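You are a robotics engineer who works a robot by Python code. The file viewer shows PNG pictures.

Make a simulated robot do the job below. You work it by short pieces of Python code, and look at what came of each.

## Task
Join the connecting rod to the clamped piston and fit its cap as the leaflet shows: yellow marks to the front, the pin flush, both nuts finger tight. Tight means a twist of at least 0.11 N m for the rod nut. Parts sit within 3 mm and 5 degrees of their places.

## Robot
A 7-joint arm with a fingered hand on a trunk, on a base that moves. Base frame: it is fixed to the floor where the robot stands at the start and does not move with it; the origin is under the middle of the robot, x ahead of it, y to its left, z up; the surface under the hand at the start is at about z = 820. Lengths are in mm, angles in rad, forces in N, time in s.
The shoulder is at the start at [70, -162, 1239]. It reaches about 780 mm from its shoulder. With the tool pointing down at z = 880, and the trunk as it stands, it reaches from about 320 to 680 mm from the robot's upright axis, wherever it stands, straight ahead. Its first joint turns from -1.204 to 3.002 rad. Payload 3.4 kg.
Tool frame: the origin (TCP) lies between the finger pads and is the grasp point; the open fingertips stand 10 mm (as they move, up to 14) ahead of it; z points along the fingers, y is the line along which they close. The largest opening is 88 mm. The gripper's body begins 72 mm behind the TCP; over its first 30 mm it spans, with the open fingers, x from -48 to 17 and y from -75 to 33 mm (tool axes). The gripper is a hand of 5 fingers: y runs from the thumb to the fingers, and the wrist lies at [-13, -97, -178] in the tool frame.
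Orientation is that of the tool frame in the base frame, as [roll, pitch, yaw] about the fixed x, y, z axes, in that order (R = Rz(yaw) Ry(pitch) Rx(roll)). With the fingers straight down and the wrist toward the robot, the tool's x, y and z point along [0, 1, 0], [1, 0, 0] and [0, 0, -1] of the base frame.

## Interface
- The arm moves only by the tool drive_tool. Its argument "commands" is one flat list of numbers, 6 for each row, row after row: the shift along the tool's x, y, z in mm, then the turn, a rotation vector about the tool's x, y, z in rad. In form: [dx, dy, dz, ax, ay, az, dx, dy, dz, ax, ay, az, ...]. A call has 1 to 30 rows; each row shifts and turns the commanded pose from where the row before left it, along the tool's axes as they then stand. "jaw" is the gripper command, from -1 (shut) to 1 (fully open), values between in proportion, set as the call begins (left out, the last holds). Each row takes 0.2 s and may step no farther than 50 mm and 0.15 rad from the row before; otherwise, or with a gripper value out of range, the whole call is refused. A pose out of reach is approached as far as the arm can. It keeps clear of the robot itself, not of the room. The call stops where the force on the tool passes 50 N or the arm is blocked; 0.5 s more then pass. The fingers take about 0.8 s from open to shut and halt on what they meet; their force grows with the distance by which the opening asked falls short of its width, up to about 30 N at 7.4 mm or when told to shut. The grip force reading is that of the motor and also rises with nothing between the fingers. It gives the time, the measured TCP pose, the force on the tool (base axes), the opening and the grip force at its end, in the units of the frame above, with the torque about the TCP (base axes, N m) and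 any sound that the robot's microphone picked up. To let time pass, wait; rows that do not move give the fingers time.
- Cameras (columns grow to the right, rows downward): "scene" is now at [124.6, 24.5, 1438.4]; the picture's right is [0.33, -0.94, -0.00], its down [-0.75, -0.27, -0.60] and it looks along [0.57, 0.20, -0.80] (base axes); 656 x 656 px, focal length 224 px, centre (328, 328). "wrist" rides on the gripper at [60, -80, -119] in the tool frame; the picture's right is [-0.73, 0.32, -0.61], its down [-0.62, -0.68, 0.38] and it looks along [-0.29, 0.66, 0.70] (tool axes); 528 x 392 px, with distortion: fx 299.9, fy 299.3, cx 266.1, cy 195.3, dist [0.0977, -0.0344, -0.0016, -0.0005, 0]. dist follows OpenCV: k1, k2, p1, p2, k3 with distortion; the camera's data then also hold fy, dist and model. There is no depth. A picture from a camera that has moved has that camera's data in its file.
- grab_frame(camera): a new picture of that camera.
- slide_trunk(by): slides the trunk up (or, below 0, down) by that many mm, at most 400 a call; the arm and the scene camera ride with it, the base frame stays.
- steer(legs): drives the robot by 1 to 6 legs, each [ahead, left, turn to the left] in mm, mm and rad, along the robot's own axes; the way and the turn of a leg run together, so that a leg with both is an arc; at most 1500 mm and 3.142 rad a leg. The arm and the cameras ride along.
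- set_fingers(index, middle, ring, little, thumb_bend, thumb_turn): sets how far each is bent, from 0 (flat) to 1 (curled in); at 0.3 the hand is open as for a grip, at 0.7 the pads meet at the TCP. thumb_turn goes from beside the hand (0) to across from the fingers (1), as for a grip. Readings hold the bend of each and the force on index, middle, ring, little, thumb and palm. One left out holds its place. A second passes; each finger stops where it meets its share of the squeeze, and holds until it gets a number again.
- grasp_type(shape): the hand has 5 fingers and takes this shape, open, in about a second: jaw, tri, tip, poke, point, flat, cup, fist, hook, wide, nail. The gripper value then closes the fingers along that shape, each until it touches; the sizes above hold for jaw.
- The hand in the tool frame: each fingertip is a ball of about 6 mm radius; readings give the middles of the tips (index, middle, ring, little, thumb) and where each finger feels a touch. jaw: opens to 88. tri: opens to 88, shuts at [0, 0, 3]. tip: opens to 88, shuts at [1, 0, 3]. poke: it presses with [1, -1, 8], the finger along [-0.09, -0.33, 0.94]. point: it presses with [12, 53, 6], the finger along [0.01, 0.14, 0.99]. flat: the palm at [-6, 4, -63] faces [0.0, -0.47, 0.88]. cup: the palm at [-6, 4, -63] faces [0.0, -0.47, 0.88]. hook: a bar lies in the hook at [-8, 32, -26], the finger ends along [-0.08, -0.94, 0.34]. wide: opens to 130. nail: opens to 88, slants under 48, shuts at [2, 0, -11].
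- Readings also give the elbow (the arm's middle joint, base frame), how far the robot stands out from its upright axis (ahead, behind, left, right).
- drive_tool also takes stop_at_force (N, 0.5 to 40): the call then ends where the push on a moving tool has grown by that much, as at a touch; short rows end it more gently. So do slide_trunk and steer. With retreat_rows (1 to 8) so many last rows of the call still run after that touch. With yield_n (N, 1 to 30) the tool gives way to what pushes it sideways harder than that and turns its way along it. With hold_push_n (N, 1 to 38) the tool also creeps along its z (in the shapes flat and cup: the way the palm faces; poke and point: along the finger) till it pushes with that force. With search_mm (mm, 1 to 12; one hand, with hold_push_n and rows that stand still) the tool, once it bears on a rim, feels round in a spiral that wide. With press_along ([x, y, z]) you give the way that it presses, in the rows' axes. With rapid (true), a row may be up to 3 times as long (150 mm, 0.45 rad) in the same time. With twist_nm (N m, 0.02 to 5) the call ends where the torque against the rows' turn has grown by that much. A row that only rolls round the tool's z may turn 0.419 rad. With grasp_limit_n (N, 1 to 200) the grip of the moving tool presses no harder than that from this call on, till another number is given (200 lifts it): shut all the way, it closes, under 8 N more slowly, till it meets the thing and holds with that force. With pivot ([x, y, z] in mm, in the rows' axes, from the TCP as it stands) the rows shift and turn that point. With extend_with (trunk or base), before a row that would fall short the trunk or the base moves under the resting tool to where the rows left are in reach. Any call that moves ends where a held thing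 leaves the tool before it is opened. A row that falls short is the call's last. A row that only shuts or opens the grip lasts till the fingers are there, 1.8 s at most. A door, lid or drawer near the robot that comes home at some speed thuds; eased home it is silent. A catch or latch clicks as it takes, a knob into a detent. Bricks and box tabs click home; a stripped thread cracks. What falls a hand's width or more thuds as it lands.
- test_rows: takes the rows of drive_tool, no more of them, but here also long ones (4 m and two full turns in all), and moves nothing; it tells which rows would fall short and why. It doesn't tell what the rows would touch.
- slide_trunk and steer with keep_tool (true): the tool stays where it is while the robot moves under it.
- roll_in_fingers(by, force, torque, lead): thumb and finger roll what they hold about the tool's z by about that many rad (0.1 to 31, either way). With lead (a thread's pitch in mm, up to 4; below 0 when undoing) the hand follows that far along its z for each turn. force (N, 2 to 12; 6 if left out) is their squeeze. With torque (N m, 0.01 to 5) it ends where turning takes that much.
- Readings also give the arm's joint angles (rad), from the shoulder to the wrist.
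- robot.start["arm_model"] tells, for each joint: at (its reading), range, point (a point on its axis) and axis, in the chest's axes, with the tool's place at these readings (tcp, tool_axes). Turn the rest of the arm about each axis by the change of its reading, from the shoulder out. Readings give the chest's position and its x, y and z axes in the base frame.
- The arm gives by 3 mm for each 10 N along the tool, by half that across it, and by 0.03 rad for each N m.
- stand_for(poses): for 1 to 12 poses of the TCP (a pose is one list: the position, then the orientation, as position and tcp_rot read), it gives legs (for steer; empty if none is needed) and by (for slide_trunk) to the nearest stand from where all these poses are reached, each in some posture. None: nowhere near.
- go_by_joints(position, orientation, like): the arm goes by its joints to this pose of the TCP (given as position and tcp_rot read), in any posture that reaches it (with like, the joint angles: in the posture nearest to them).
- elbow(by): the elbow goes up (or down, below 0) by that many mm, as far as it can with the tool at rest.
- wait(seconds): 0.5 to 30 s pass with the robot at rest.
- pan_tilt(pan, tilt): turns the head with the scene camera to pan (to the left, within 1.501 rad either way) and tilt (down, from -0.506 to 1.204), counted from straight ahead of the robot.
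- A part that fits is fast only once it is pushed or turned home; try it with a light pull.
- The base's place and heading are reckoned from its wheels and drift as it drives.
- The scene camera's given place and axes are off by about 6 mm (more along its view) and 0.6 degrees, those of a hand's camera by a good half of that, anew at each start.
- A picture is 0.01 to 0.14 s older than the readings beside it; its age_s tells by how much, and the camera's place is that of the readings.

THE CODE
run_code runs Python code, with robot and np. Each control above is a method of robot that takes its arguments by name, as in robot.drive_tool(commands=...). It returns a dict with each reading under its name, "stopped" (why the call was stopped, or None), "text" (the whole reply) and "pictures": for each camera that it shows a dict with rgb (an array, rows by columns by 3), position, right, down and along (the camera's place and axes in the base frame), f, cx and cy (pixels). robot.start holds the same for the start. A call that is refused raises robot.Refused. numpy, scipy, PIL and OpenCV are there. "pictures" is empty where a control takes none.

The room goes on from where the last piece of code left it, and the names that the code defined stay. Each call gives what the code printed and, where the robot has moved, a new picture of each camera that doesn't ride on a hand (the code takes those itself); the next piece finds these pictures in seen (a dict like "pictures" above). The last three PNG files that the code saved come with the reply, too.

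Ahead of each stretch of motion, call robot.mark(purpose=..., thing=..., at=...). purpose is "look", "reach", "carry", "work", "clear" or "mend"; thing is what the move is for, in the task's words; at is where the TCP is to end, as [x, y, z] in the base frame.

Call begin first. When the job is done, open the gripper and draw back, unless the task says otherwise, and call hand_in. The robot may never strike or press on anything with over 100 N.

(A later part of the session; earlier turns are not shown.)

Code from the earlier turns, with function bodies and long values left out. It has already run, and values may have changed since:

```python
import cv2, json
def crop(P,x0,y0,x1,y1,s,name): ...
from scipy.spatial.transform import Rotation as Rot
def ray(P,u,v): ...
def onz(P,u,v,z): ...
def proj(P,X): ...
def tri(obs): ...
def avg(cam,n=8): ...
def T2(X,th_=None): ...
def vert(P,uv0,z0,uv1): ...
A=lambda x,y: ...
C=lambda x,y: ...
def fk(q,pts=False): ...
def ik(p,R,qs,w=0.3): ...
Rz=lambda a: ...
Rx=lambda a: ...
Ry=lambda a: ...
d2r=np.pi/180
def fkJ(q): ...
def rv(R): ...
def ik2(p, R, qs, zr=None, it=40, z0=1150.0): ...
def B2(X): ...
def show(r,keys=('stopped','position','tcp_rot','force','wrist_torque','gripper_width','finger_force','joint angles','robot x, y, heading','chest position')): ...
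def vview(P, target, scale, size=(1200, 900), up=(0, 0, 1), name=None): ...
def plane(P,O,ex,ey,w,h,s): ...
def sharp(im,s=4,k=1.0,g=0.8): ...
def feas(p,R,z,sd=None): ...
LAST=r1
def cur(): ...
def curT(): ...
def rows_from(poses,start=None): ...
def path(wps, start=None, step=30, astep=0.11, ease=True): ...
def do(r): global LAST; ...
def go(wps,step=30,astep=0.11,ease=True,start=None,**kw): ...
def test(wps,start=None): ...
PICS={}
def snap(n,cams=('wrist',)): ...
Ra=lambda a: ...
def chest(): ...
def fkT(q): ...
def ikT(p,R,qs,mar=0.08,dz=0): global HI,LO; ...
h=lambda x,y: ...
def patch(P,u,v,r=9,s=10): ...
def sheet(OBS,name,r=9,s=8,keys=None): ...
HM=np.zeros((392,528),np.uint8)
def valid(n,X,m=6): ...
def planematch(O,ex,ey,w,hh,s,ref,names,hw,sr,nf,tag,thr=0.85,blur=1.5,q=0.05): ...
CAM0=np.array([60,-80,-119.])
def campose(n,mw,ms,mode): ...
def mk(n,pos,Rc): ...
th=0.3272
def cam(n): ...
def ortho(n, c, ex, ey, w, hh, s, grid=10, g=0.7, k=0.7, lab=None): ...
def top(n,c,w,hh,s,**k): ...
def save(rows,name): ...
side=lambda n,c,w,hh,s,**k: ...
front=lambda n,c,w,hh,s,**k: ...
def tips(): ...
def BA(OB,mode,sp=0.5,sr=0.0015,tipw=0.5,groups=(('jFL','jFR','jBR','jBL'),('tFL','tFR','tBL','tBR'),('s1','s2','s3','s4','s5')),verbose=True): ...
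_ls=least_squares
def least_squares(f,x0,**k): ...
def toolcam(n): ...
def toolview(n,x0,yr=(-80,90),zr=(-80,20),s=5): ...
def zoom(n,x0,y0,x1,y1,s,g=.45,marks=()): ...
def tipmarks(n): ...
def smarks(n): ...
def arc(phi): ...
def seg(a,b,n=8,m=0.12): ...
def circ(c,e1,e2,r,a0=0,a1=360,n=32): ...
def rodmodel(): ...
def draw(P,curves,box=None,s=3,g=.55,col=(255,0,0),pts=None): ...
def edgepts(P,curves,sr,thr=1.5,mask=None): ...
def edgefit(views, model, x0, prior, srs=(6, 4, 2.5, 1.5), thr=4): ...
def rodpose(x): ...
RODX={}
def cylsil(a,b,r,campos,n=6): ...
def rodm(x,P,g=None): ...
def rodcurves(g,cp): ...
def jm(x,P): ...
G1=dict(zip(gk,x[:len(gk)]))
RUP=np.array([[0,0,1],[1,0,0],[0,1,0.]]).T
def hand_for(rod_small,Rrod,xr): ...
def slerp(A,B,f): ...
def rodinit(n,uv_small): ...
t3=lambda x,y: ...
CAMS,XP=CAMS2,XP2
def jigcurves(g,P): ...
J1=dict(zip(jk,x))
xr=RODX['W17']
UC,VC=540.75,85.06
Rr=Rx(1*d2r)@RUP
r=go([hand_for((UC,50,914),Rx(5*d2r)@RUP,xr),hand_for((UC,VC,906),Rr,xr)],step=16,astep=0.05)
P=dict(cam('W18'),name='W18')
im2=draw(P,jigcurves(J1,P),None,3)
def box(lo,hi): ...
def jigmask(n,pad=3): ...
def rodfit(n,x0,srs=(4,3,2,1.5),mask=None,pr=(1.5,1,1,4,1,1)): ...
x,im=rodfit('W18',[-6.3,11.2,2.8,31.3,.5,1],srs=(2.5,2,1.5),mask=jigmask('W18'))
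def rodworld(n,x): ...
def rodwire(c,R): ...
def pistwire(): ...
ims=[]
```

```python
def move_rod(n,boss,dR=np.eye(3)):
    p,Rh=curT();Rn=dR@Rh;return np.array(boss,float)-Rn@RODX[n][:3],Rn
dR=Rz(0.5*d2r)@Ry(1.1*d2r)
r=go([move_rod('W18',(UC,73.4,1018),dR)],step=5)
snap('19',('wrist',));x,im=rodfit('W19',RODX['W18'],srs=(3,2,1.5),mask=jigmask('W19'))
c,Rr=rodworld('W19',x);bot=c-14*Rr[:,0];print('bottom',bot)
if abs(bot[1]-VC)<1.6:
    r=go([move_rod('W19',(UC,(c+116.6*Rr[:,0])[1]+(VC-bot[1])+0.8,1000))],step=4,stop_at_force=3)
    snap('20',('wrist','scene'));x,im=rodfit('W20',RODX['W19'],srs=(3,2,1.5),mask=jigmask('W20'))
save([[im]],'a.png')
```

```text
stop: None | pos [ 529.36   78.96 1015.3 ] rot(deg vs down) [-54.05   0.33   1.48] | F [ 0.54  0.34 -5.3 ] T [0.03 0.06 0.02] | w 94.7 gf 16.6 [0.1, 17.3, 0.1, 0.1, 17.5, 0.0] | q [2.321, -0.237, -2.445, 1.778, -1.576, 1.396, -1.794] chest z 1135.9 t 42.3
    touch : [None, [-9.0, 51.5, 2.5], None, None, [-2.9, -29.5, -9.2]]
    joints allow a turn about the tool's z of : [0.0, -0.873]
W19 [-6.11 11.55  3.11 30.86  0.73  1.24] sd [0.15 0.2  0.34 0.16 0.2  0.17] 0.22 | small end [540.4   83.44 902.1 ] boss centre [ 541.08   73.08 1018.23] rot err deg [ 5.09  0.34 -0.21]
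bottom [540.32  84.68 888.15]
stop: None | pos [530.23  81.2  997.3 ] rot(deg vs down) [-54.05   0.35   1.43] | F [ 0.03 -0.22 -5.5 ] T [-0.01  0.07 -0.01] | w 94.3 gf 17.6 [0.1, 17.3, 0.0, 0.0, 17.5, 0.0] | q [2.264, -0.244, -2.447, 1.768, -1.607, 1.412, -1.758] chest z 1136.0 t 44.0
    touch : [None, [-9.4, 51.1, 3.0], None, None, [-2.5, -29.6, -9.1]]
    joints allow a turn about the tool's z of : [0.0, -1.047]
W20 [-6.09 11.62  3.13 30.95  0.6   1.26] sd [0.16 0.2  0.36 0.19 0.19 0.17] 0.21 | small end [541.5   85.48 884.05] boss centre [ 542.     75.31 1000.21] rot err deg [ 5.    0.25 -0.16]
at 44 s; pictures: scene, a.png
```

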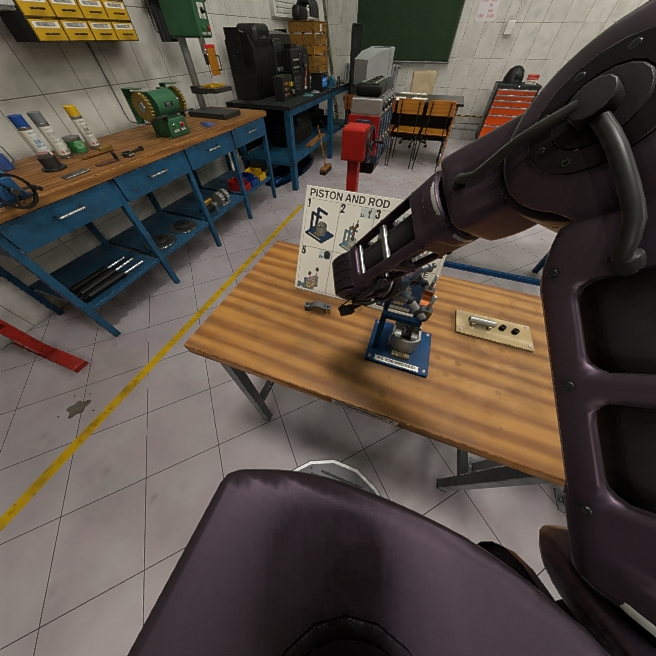

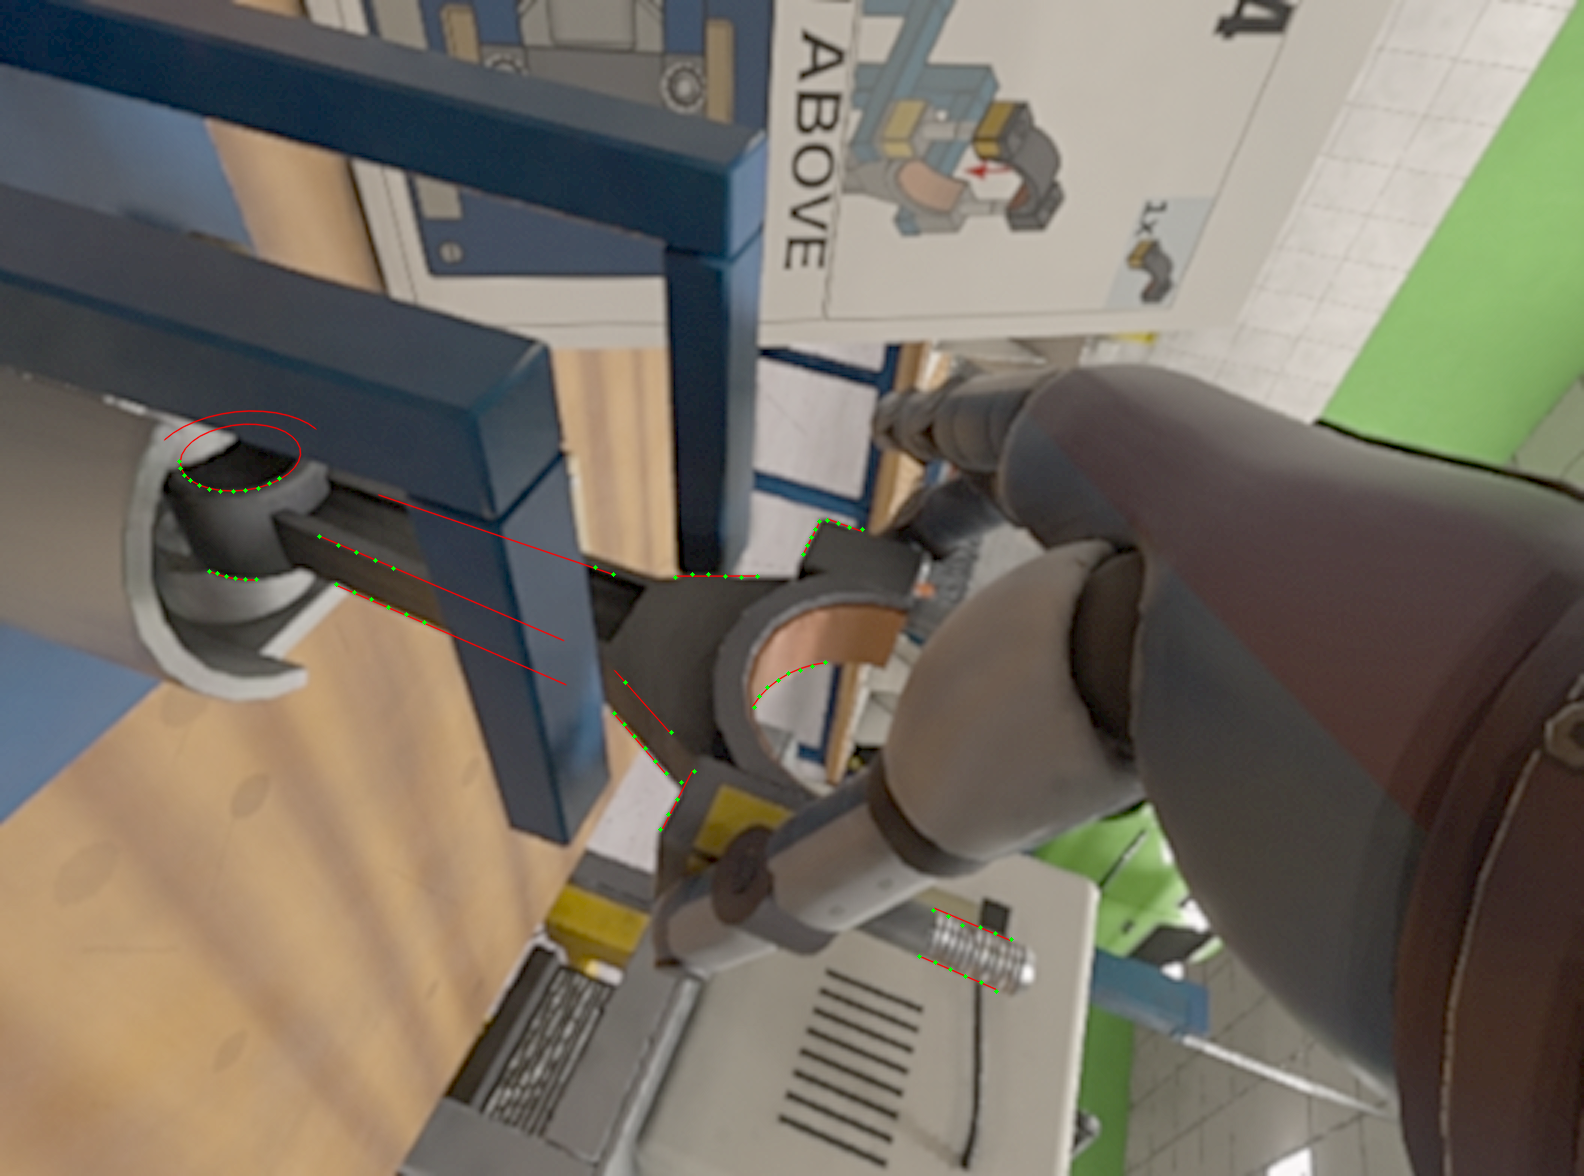

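```python
r=go([move_rod('W20',(UC-0.3,80,993)),move_rod('W20',(UC-0.3,VC,989))],step=3.5,stop_at_force=4)
snap('21',('wrist','scene'));x0=RODX['W20']+[0,0,0,4,0,0];x,im=rodfit('W21',x0,srs=(4,3,2,1.5),mask=jigmask('W21'))
P=dict(cam('W21'),name='W21');im2=draw(P,jigcurves(J1,P),None,3);save([[cv2.addWeighted(im,.5,im2,.5,0)]],'a.png')
```

```text
stop: None | pos [528.54  90.22 984.8 ] rot(deg vs down) [-54.11   0.43   1.5 ] | F [ 0.28 -0.41 -4.8 ] T [0.01 0.03 0.  ] | w 94.3 gf 18.0 [0.0, 17.2, 0.0, 0.1, 17.7, 0.0] | q [2.231, -0.276, -2.449, 1.742, -1.606, 1.421, -1.74] chest z 1136.0 t 45.6
    touch : [None, [-9.7, 50.8, 3.2], None, None, [-2.6, -28.6, -9.3]]
    joints allow a turn about the tool's z of : [0.0, -1.047]
W21 [-7.07 12.18  4.2  34.99  0.06  0.64] sd [0.28 0.28 0.41 0.34 0.21 0.31] 0.19 | small end [539.77  84.74 871.26] boss centre [540.91  82.91 987.84] rot err deg [0.9  0.56 0.67]
at 46 s; pictures: scene, a.png
```

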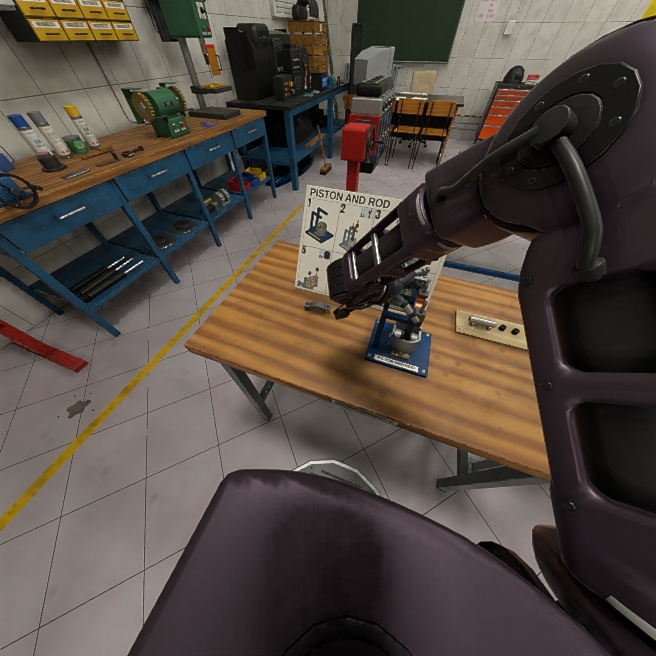

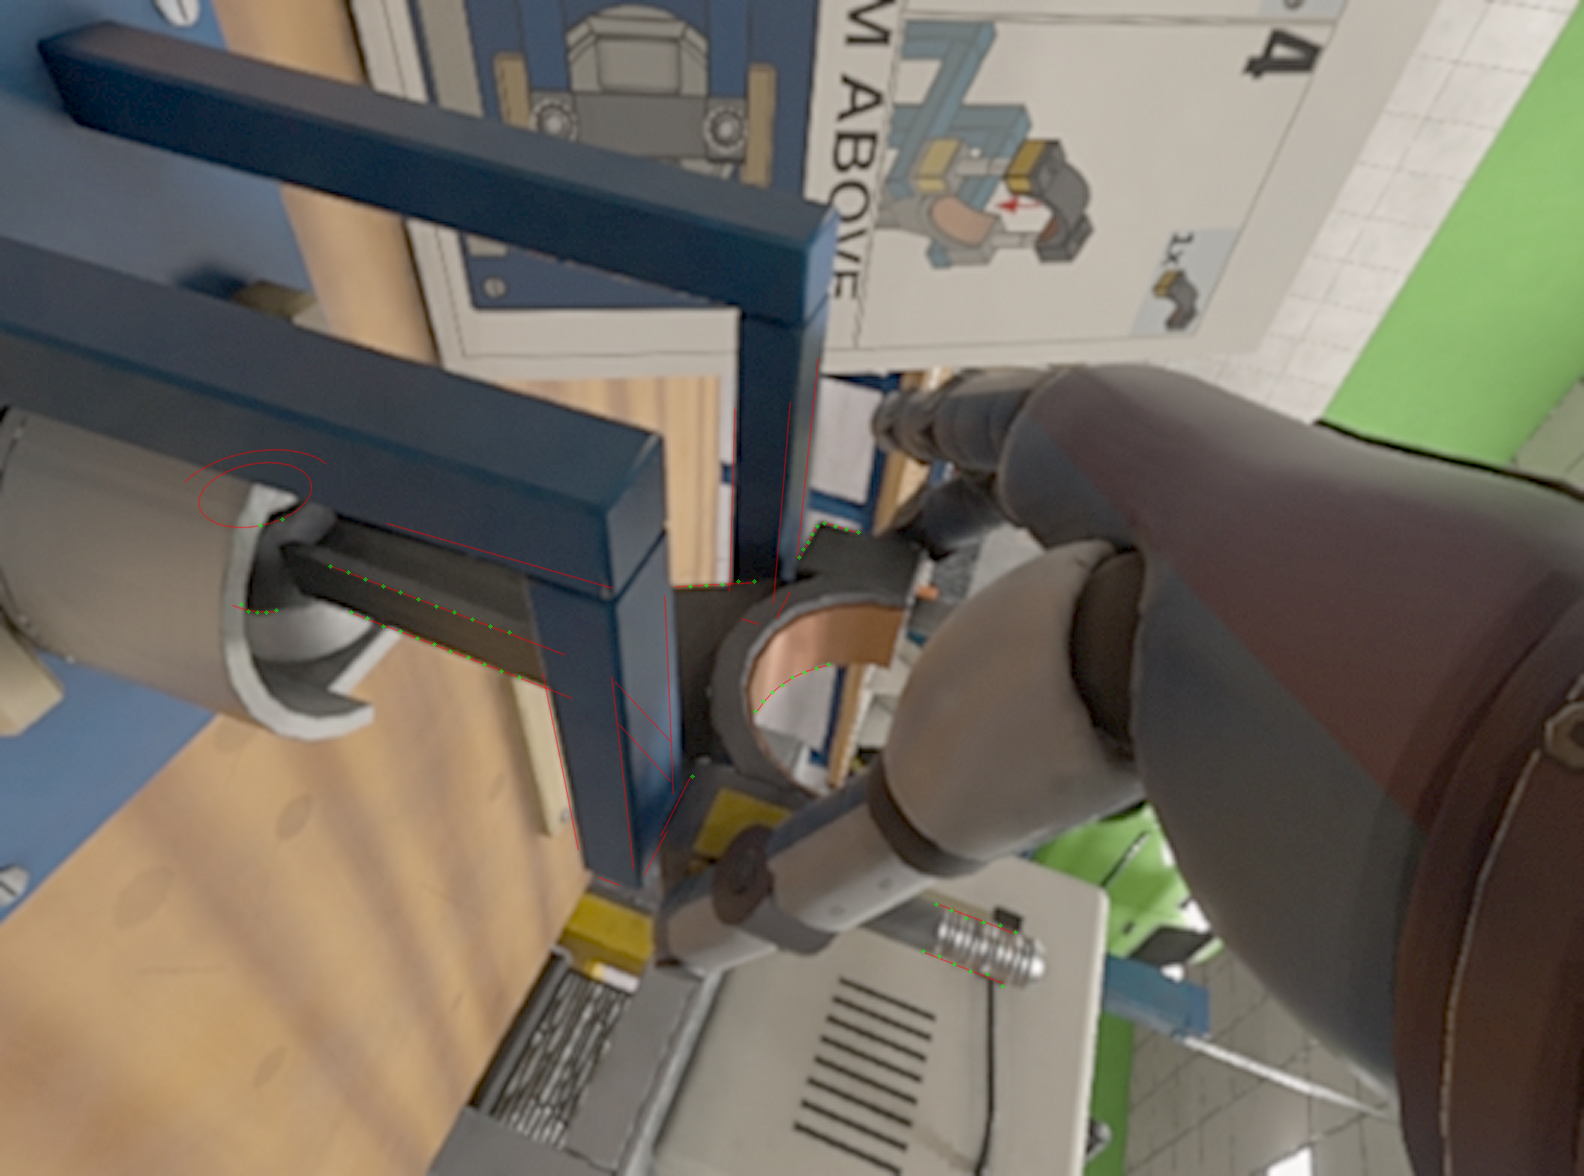

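```python
p,R=curT()
r=go([(p+[0.3,0.8,-8],R)],step=2,stop_at_force=5)
snap('22',('wrist','scene'));x,im=rodfit('W22',[-6.4,11.7,3.3,35.5,0.3,1],srs=(3,2,1.5),mask=jigmask('W22'),pr=(.5,.5,.5,3,1,1))
P=dict(cam('W22'),name='W22');im2=draw(P,jigcurves(J1,P),None,3);save([[cv2.addWeighted(im,.5,im2,.5,0)]],'a.png')
```

```text
stop: stopped in row 6: the force on the tool changed by as much as was asked; the commanded pose now lies on the row's line, as far along as the tool got | pos [530.1   92.33 981.3 ] rot(deg vs down) [-54.1    0.14   1.3 ] | F [ 0.76  0.38 -2.4 ] T [ 0.03 -0.05 -0.01] | w 94.2 gf 17.4 [0.1, 17.5, 0.0, 0.1, 17.3, 0.1] | q [2.218, -0.283, -2.452, 1.733, -1.609, 1.421, -1.735] chest z 1135.9 t 47.4
    touch : [None, [-9.8, 51.6, 2.6], None, None, [-3.9, -28.5, -9.1]]
    joints allow a turn about the tool's z of : [0.0, -1.047]
    stopped in row 6 : the force on the tool changed by as much as was asked; the commanded pose now lies on the row's line, as far along as the tool got
W22 [-7.45 12.06  3.77 36.9  -0.    1.89] sd [0.31 0.28 0.4  0.55 0.24 0.39] 0.19 | small end [544.05  83.1  868.41] boss centre [542.33  85.13 984.98] rot err deg [-1.   -0.84 -0.07]
at 47 s; pictures: scene, a.png
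```

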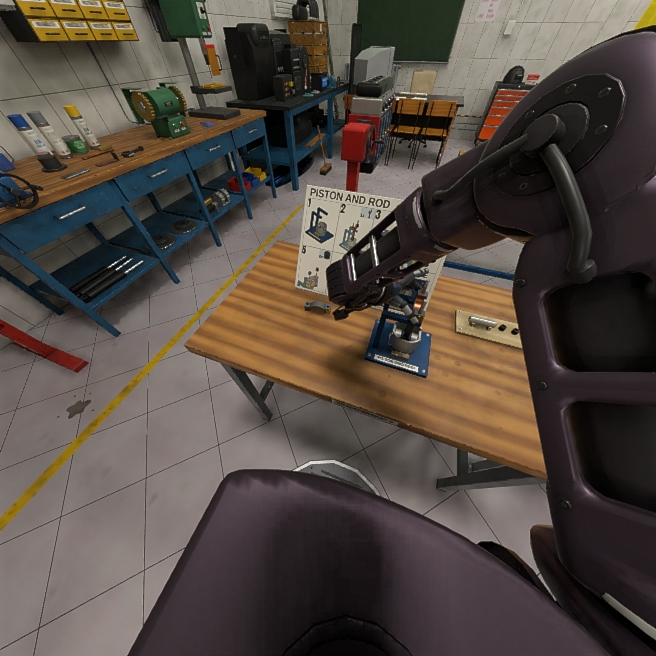

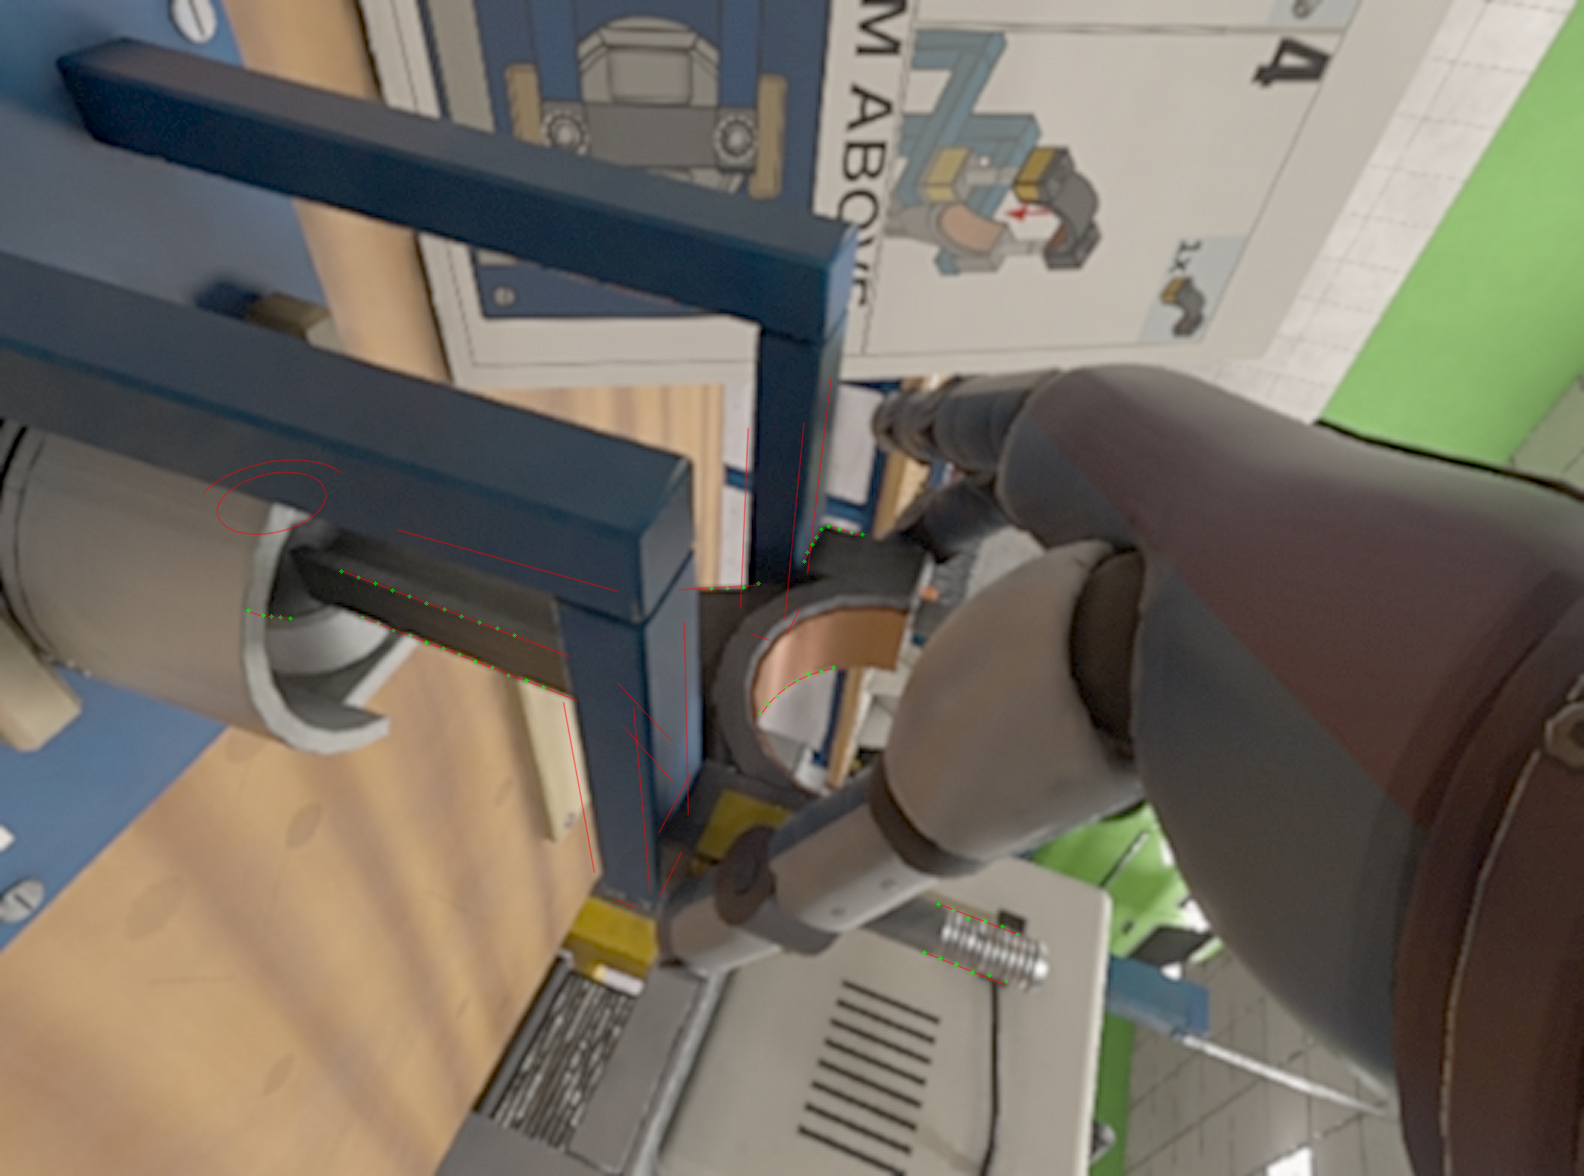

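```python
def shiftcam(P,d):
    R=Rot.from_rotvec(d[3:6]).as_matrix();Q=dict(P);Q['position']=P['position']+d[:3]
    for k in('right','down','along'):Q[k]=R@P[k]
    return Q
def unshift(P,d,X): # world points as the uncorrected camera would see them
    R=Rot.from_rotvec(d[3:6]).as_matrix();return (X-P['position']-d[:3])@R+P['position']
def armcurves():
    g=J1;M=[]
    for s in(1,-1):
        a,b=sorted((s*g['gi'],s*g['go']));za=g['za']
        M+=[seg((b,15,za),(b,58,za),8),seg((a,15,za),(a,58,za),8),seg((a,0,za-10.05),(a,58,za-10.05),8),seg((a,60.5,900),(a,60.5,958),8)]
    return [c+[UC,VC,0] for c in M]
def locate(n,curves,pts={},srs=(6,4,2.5,1.5),mask=HM):
    P=cam(n)
    d,sd,E,e=edgefit([(P,mask)],lambda d,P:[unshift(P,d,c) for c in curves],np.zeros(6),[1.5,1.5,1.5,.002,.002,.002],srs=srs)
    return d,sd,E,e
for n in('W19','W21','W22'):
    P=cam(n)
    keys={'W22':{'jBL':t3(193,18),'jFR':t3(20,901),'lBR':t3(504,296),'tFR':t3(568,821)},'W21':{'jBL':t3(179,6),'lBR':t3(494,288),'tFR':t3(565,816)},'W19':{}}[n]
    AC=armcurves()[0:3]+armcurves()[4:7]
    d,sd,E,e=locate(n,AC)
    E_=edgepts(shiftcam(P,d),AC,1.5,4,HM)
    def f(d):
        Q=shiftcam(P,d);X=np.array([AC[a][b] for a,b,_,_ in E_]);r1=((proj(Q,X)-np.array([t[2] for t in E_]))*np.array([t[3] for t in E_])).sum(1)/.8
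        r2=[(proj(Q,T2(XP[k]))[0]-uv)/.4 for k,uv in keys.items()]
        return np.r_[r1,np.ravel(r2),d/[1.5,1.5,1.5,.002,.002,.002]]
    r=_ls(f,d,loss='soft_l1');d=r.x;print(n,d[:3],np.degrees(d[3:]),np.sqrt(np.diag(np.linalg.inv(r.jac.T@r.jac)))[:3],r.fun[len(E_):-6]*.4)
    Pp=PICS[n];p,R=Pp['tcp'];print('   given-cam offset',Rz(-th)@(Pp['position']-p-R@CAM0))
    c,Rr=rodworld(n,RODX[n]);Rc=Rot.from_rotvec(d[3:]).as_matrix()
    print('   boss centre',P['position']+d[:3]+Rc@(c+116.6*Rr[:,0]-P['position']),'small',P['position']+d[:3]+Rc@(c-P['position']))
```

```text
W19 [ 0.5   0.29 -4.17] [-0.02 -1.07  0.04] [0.46 1.54 1.21] []
   given-cam offset [ 1.52 -0.56  0.89]
   boss centre [ 542.06   73.44 1015.95] small [543.54  83.75 899.82]
W21 [ 0.5   0.63 -1.6 ] [-0.07 -0.17 -0.07] [0.41 0.43 0.26] [-0.06 -0.21  0.01  0.82 -0.08  0.21]
   given-cam offset [ 0.32 -1.09 -1.51]
   boss centre [541.3   83.39 986.7 ] small [540.51  85.09 870.11]
W22 [-0.43 -0.31 -1.7 ] [-0.15  0.03 -0.05] [0.43 0.47 0.28] [ 0.27 -0.31 -0.15  2.56 -0.42  0.5   0.36 -0.18]
   given-cam offset [ 0.37 -0.75 -0.66]
   boss centre [541.78  84.69 983.59] small [543.44  82.36 867.02]
at 47 s; pictures: none, as the robot has not moved
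```

```python
robot.mark(purpose='clear',thing='connecting rod',at=B2([515,70,1050]).tolist())
r=do(robot.set_fingers(middle=0.14,thumb_bend=0.22));print(r['fingertips'])
snap('23',('wrist','scene'));x,im=rodfit('W23',[-6.6,11,3.5,36,0.3,1],srs=(4,3,2,1.5),mask=jigmask('W23'),pr=(1,1,1,3,1,1))
save([[im]],'a.png')
```

```text
stop: None | pos [529.46  92.02 980.9 ] rot(deg vs down) [-54.1    0.14   1.3 ] | F [ 0.56 -1.14  0.1 ] T [-0.01  0.   -0.01] | w 116.0 gf 0.1 [0.0, 0.0, 0.1, 0.1, 0.0, 0.1] | q [2.217, -0.281, -2.452, 1.735, -1.611, 1.421, -1.731] chest z 1135.7 t 48.3
    mean force : [0.04, -0.05, -1.12]
[[8.1, 72.4, -11.6], [-8.7, 73.1, -3.5], [-28.1, 82.0, -20.6], [-44.3, 63.7, -30.8], [-21.2, -54.1, -4.6]]
W23 [-7.2  10.63  3.16 37.25 -2.57  1.64] sd [0.29 0.31 0.45 0.47 0.29 0.37] 0.2 | small end [544.73  82.77 868.27] boss centre [540.26  85.43 984.75] rot err deg [-1.35 -2.17  2.14]
at 48 s; pictures: scene, a.png
```

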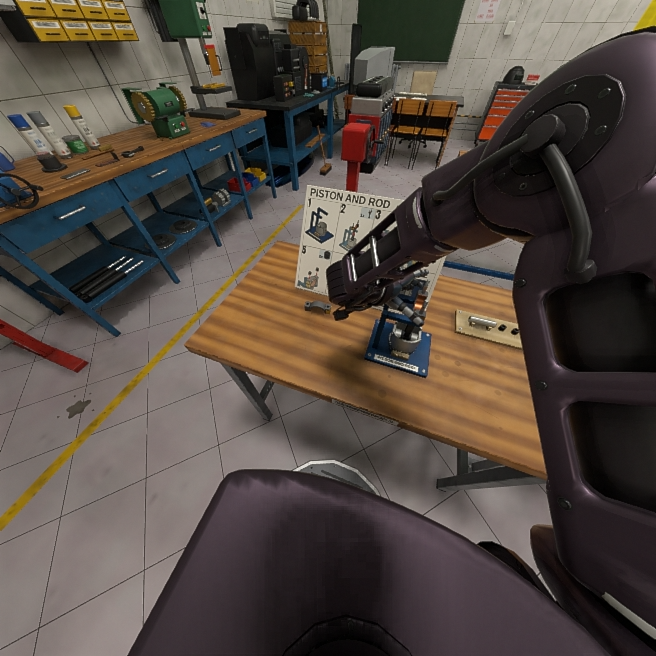

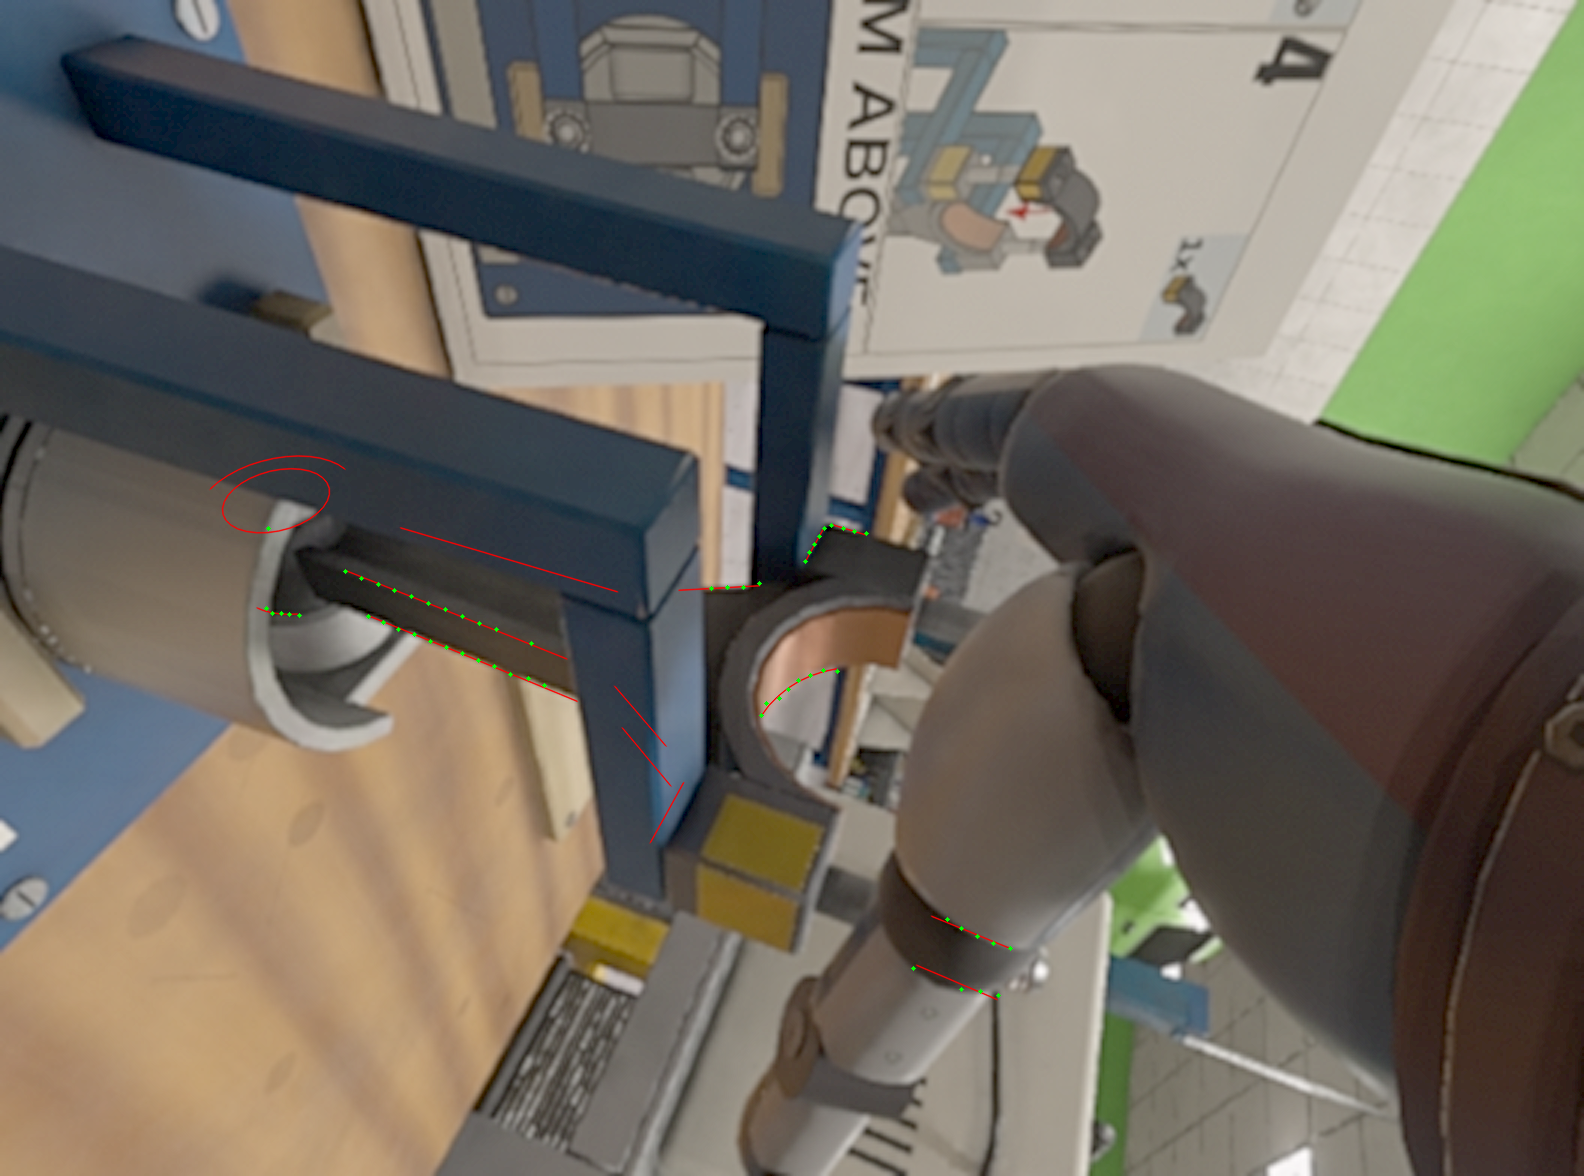

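```python
def pincurves(c,d,L,r,cp,ends=True):
    c=np.array(c,float);d=np.array(d,float)/np.linalg.norm(d);M=cylsil(c-d*(L/2-3),c+d*(L/2-3),r,cp,12)
    if ends:
        for s in(1,-1):
            e=c+s*d*L/2;w=cp-e;w-=d*(w@d);w/=np.linalg.norm(w);w2=np.cross(d,w)
            vis=(cp-e)@(s*d)>0
            M.append(circ(e,-w if vis else w,w2,r-.7,-55,55,7))
    return M
pn=['W5','W15','W16','W17','W4','W0']
def pm(x,P): return pincurves(x[:3],(x[3],1,x[4]),x[5],x[6],P['position'])
pv=[(cam(n),HM) for n in pn]
x,sd,E,e=edgefit([pv[i] for i in(0,1,2,5)],pm,[685.5,-116.5,850,0,0,66,9],[2,2,2,.01,.002,2,.3],srs=(3,2,1.5));print(x,sd,e);PIN0=x
def around(P,X,w,hh):
    u,v=proj(P,X)[0];H,Wd=P['rgb'].shape[:2];x0=int(np.clip(u-w/2,0,Wd-w));y0=int(np.clip(v-hh/2,0,H-hh));return (x0,y0,x0+w,y0+hh)
ims=[draw(P,pm(x,P),around(P,x[:3],130,110),4) for P,_ in pv];save([ims[:3],ims[3:]],'a.png')
p,R=curT()
for a in(0,10,20):
    test([(p+[0,0,70],R),((530,0,1055),Ra(-25)),((620,-90,960),Ra(a)),((685.5,-126,900),Ra(a)),((685.5,-126,852),Ra(a)),((685.5,-126,890),Ra(a)),((541,-30,873),Ra(a)),((541,42,873),Ra(a))])
```

```text
[ 683.27 -117.26  849.37   -0.     -0.     64.13    9.42] [0.47 0.17 0.42 0.   0.   0.22 0.06] 0.31901179980726135
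every row is in reach
fingertips at the last pose, as now bent (base frame): [[564.0, 244.0, 883.0], [570.0, 228.0, 875.0], [584.0, 213.0, 891.0], [572.0, 192.0, 902.0], [454.0, 175.0, 877.0]]
every row is in reach
fingertips at the last pose, as now bent (base frame): [[565.0, 242.0, 885.0], [570.0, 227.0, 874.0], [585.0, 210.0, 886.0], [574.0, 187.0, 894.0], [454.0, 174.0, 873.0]]
every row is in reach
fingertips at the last pose, as now bent (base frame): [[566.0, 240.0, 885.0], [570.0, 227.0, 872.0], [586.0, 208.0, 881.0], [575.0, 184.0, 885.0], [454.0, 174.0, 869.0]]
at 48 s; pictures: scene, a.png
```

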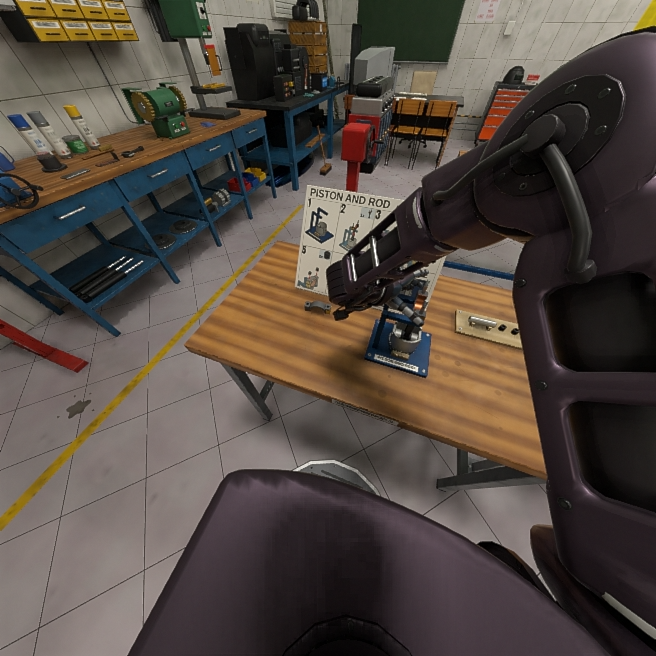

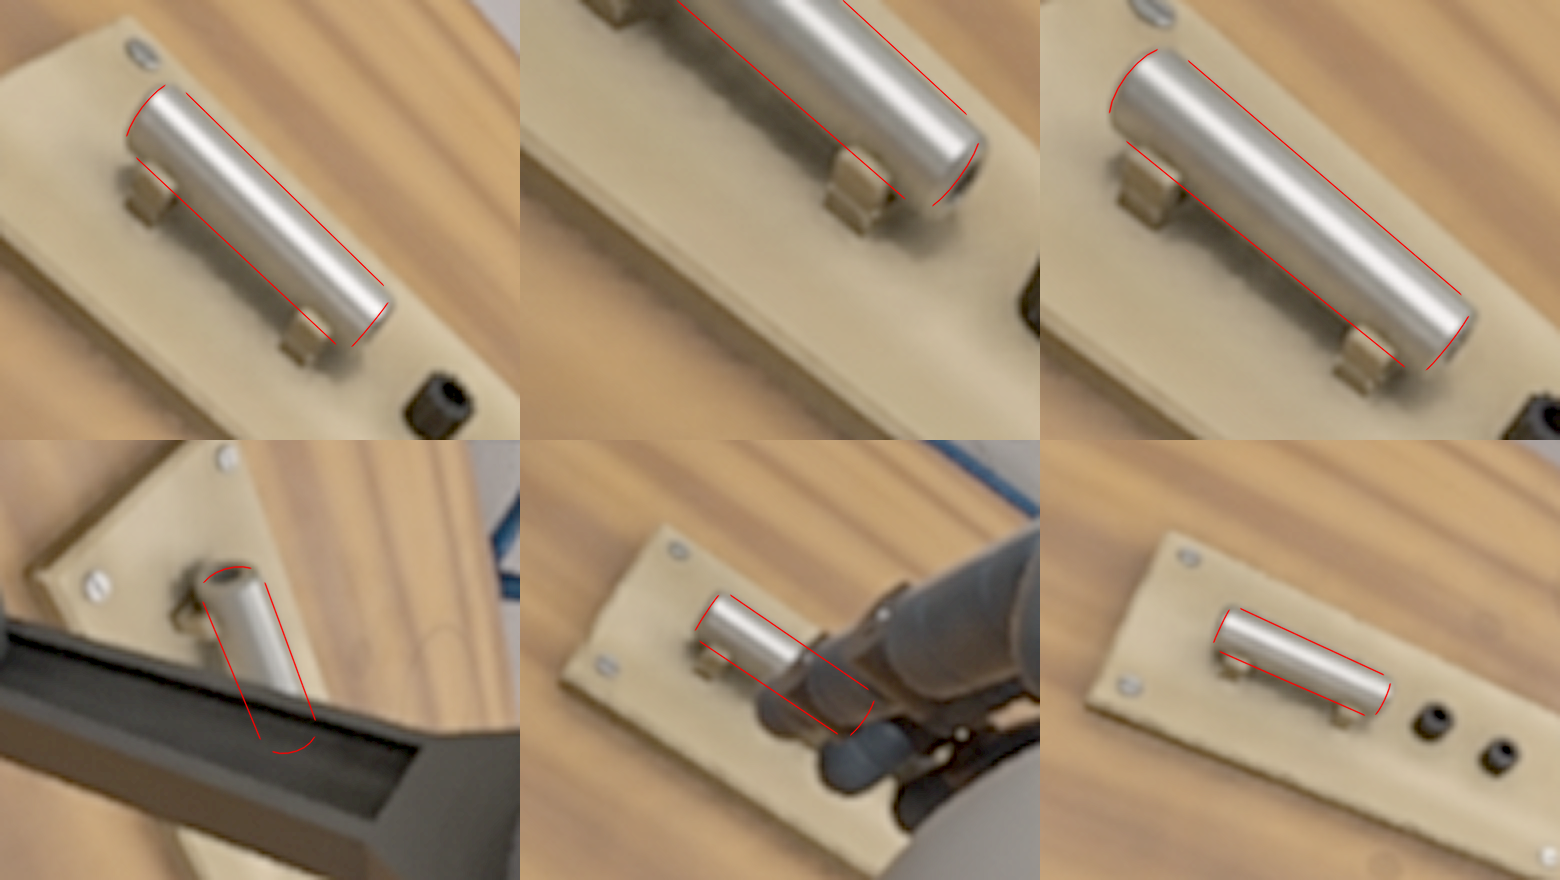

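```python
p,R=curT()
r=go([(p+[0,0,30],R),(p+[0,-3,78],Ra(-50))],step=25)
robot.mark(purpose='reach',thing='pin',at=B2([684.5,-126,852]).tolist())
r=go([((530,0,1060),Ra(-22)),((610,-85,965),Ra(5)),((672,-126,905),Ra(10))],step=38,astep=0.14,jaw=-0.15);print(r['fingertips'],r['shape'])
snap('24',('wrist','scene'));crop(PICS['W24'],0,0,528,392,3,'a.png');save([[zoom('S24',365,265,455,375,10,.55)]],'b.png')
```

```text
stop: None | pos [ 527.2    88.45 1058.4 ] rot(deg vs down) [-50.02   0.26   0.13] | F [-0.07 -0.51  0.2 ] T [ 0.    0.   -0.01] | w 116.0 gf 0.1 [0.1, 0.1, 0.0, 0.1, 0.0, 0.1] | q [2.403, -0.162, -2.358, 1.756, -1.522, 1.424, -1.869] chest z 1135.2 t 50.4
    joints allow a turn about the tool's z of : [0.175, -0.873]
stop: None | pos [ 676.03 -123.31  903.2 ] rot(deg vs down) [10.26 -0.03  0.05] | F [-0.58 -1.07 -0.1 ] T [-0.02 -0.02  0.  ] | w 37.0 gf 0.1 [0.1, 0.0, 0.1, 0.0, 0.1, 0.0] | q [1.721, 0.813, -2.061, 1.288, -1.562, 0.588, -2.538] chest z 1136.7 t 53.7
    joints allow a turn about the tool's z of : [1.571, -0.175]
[[-0.5, 24.4, 3.4], [-6.8, -2.9, -40.0], [-21.5, -6.1, -45.6], [-31.3, -6.2, -51.7], [0.4, -24.5, 2.1]] tip
at 54 s; pictures: scene, a.png, b.png
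```

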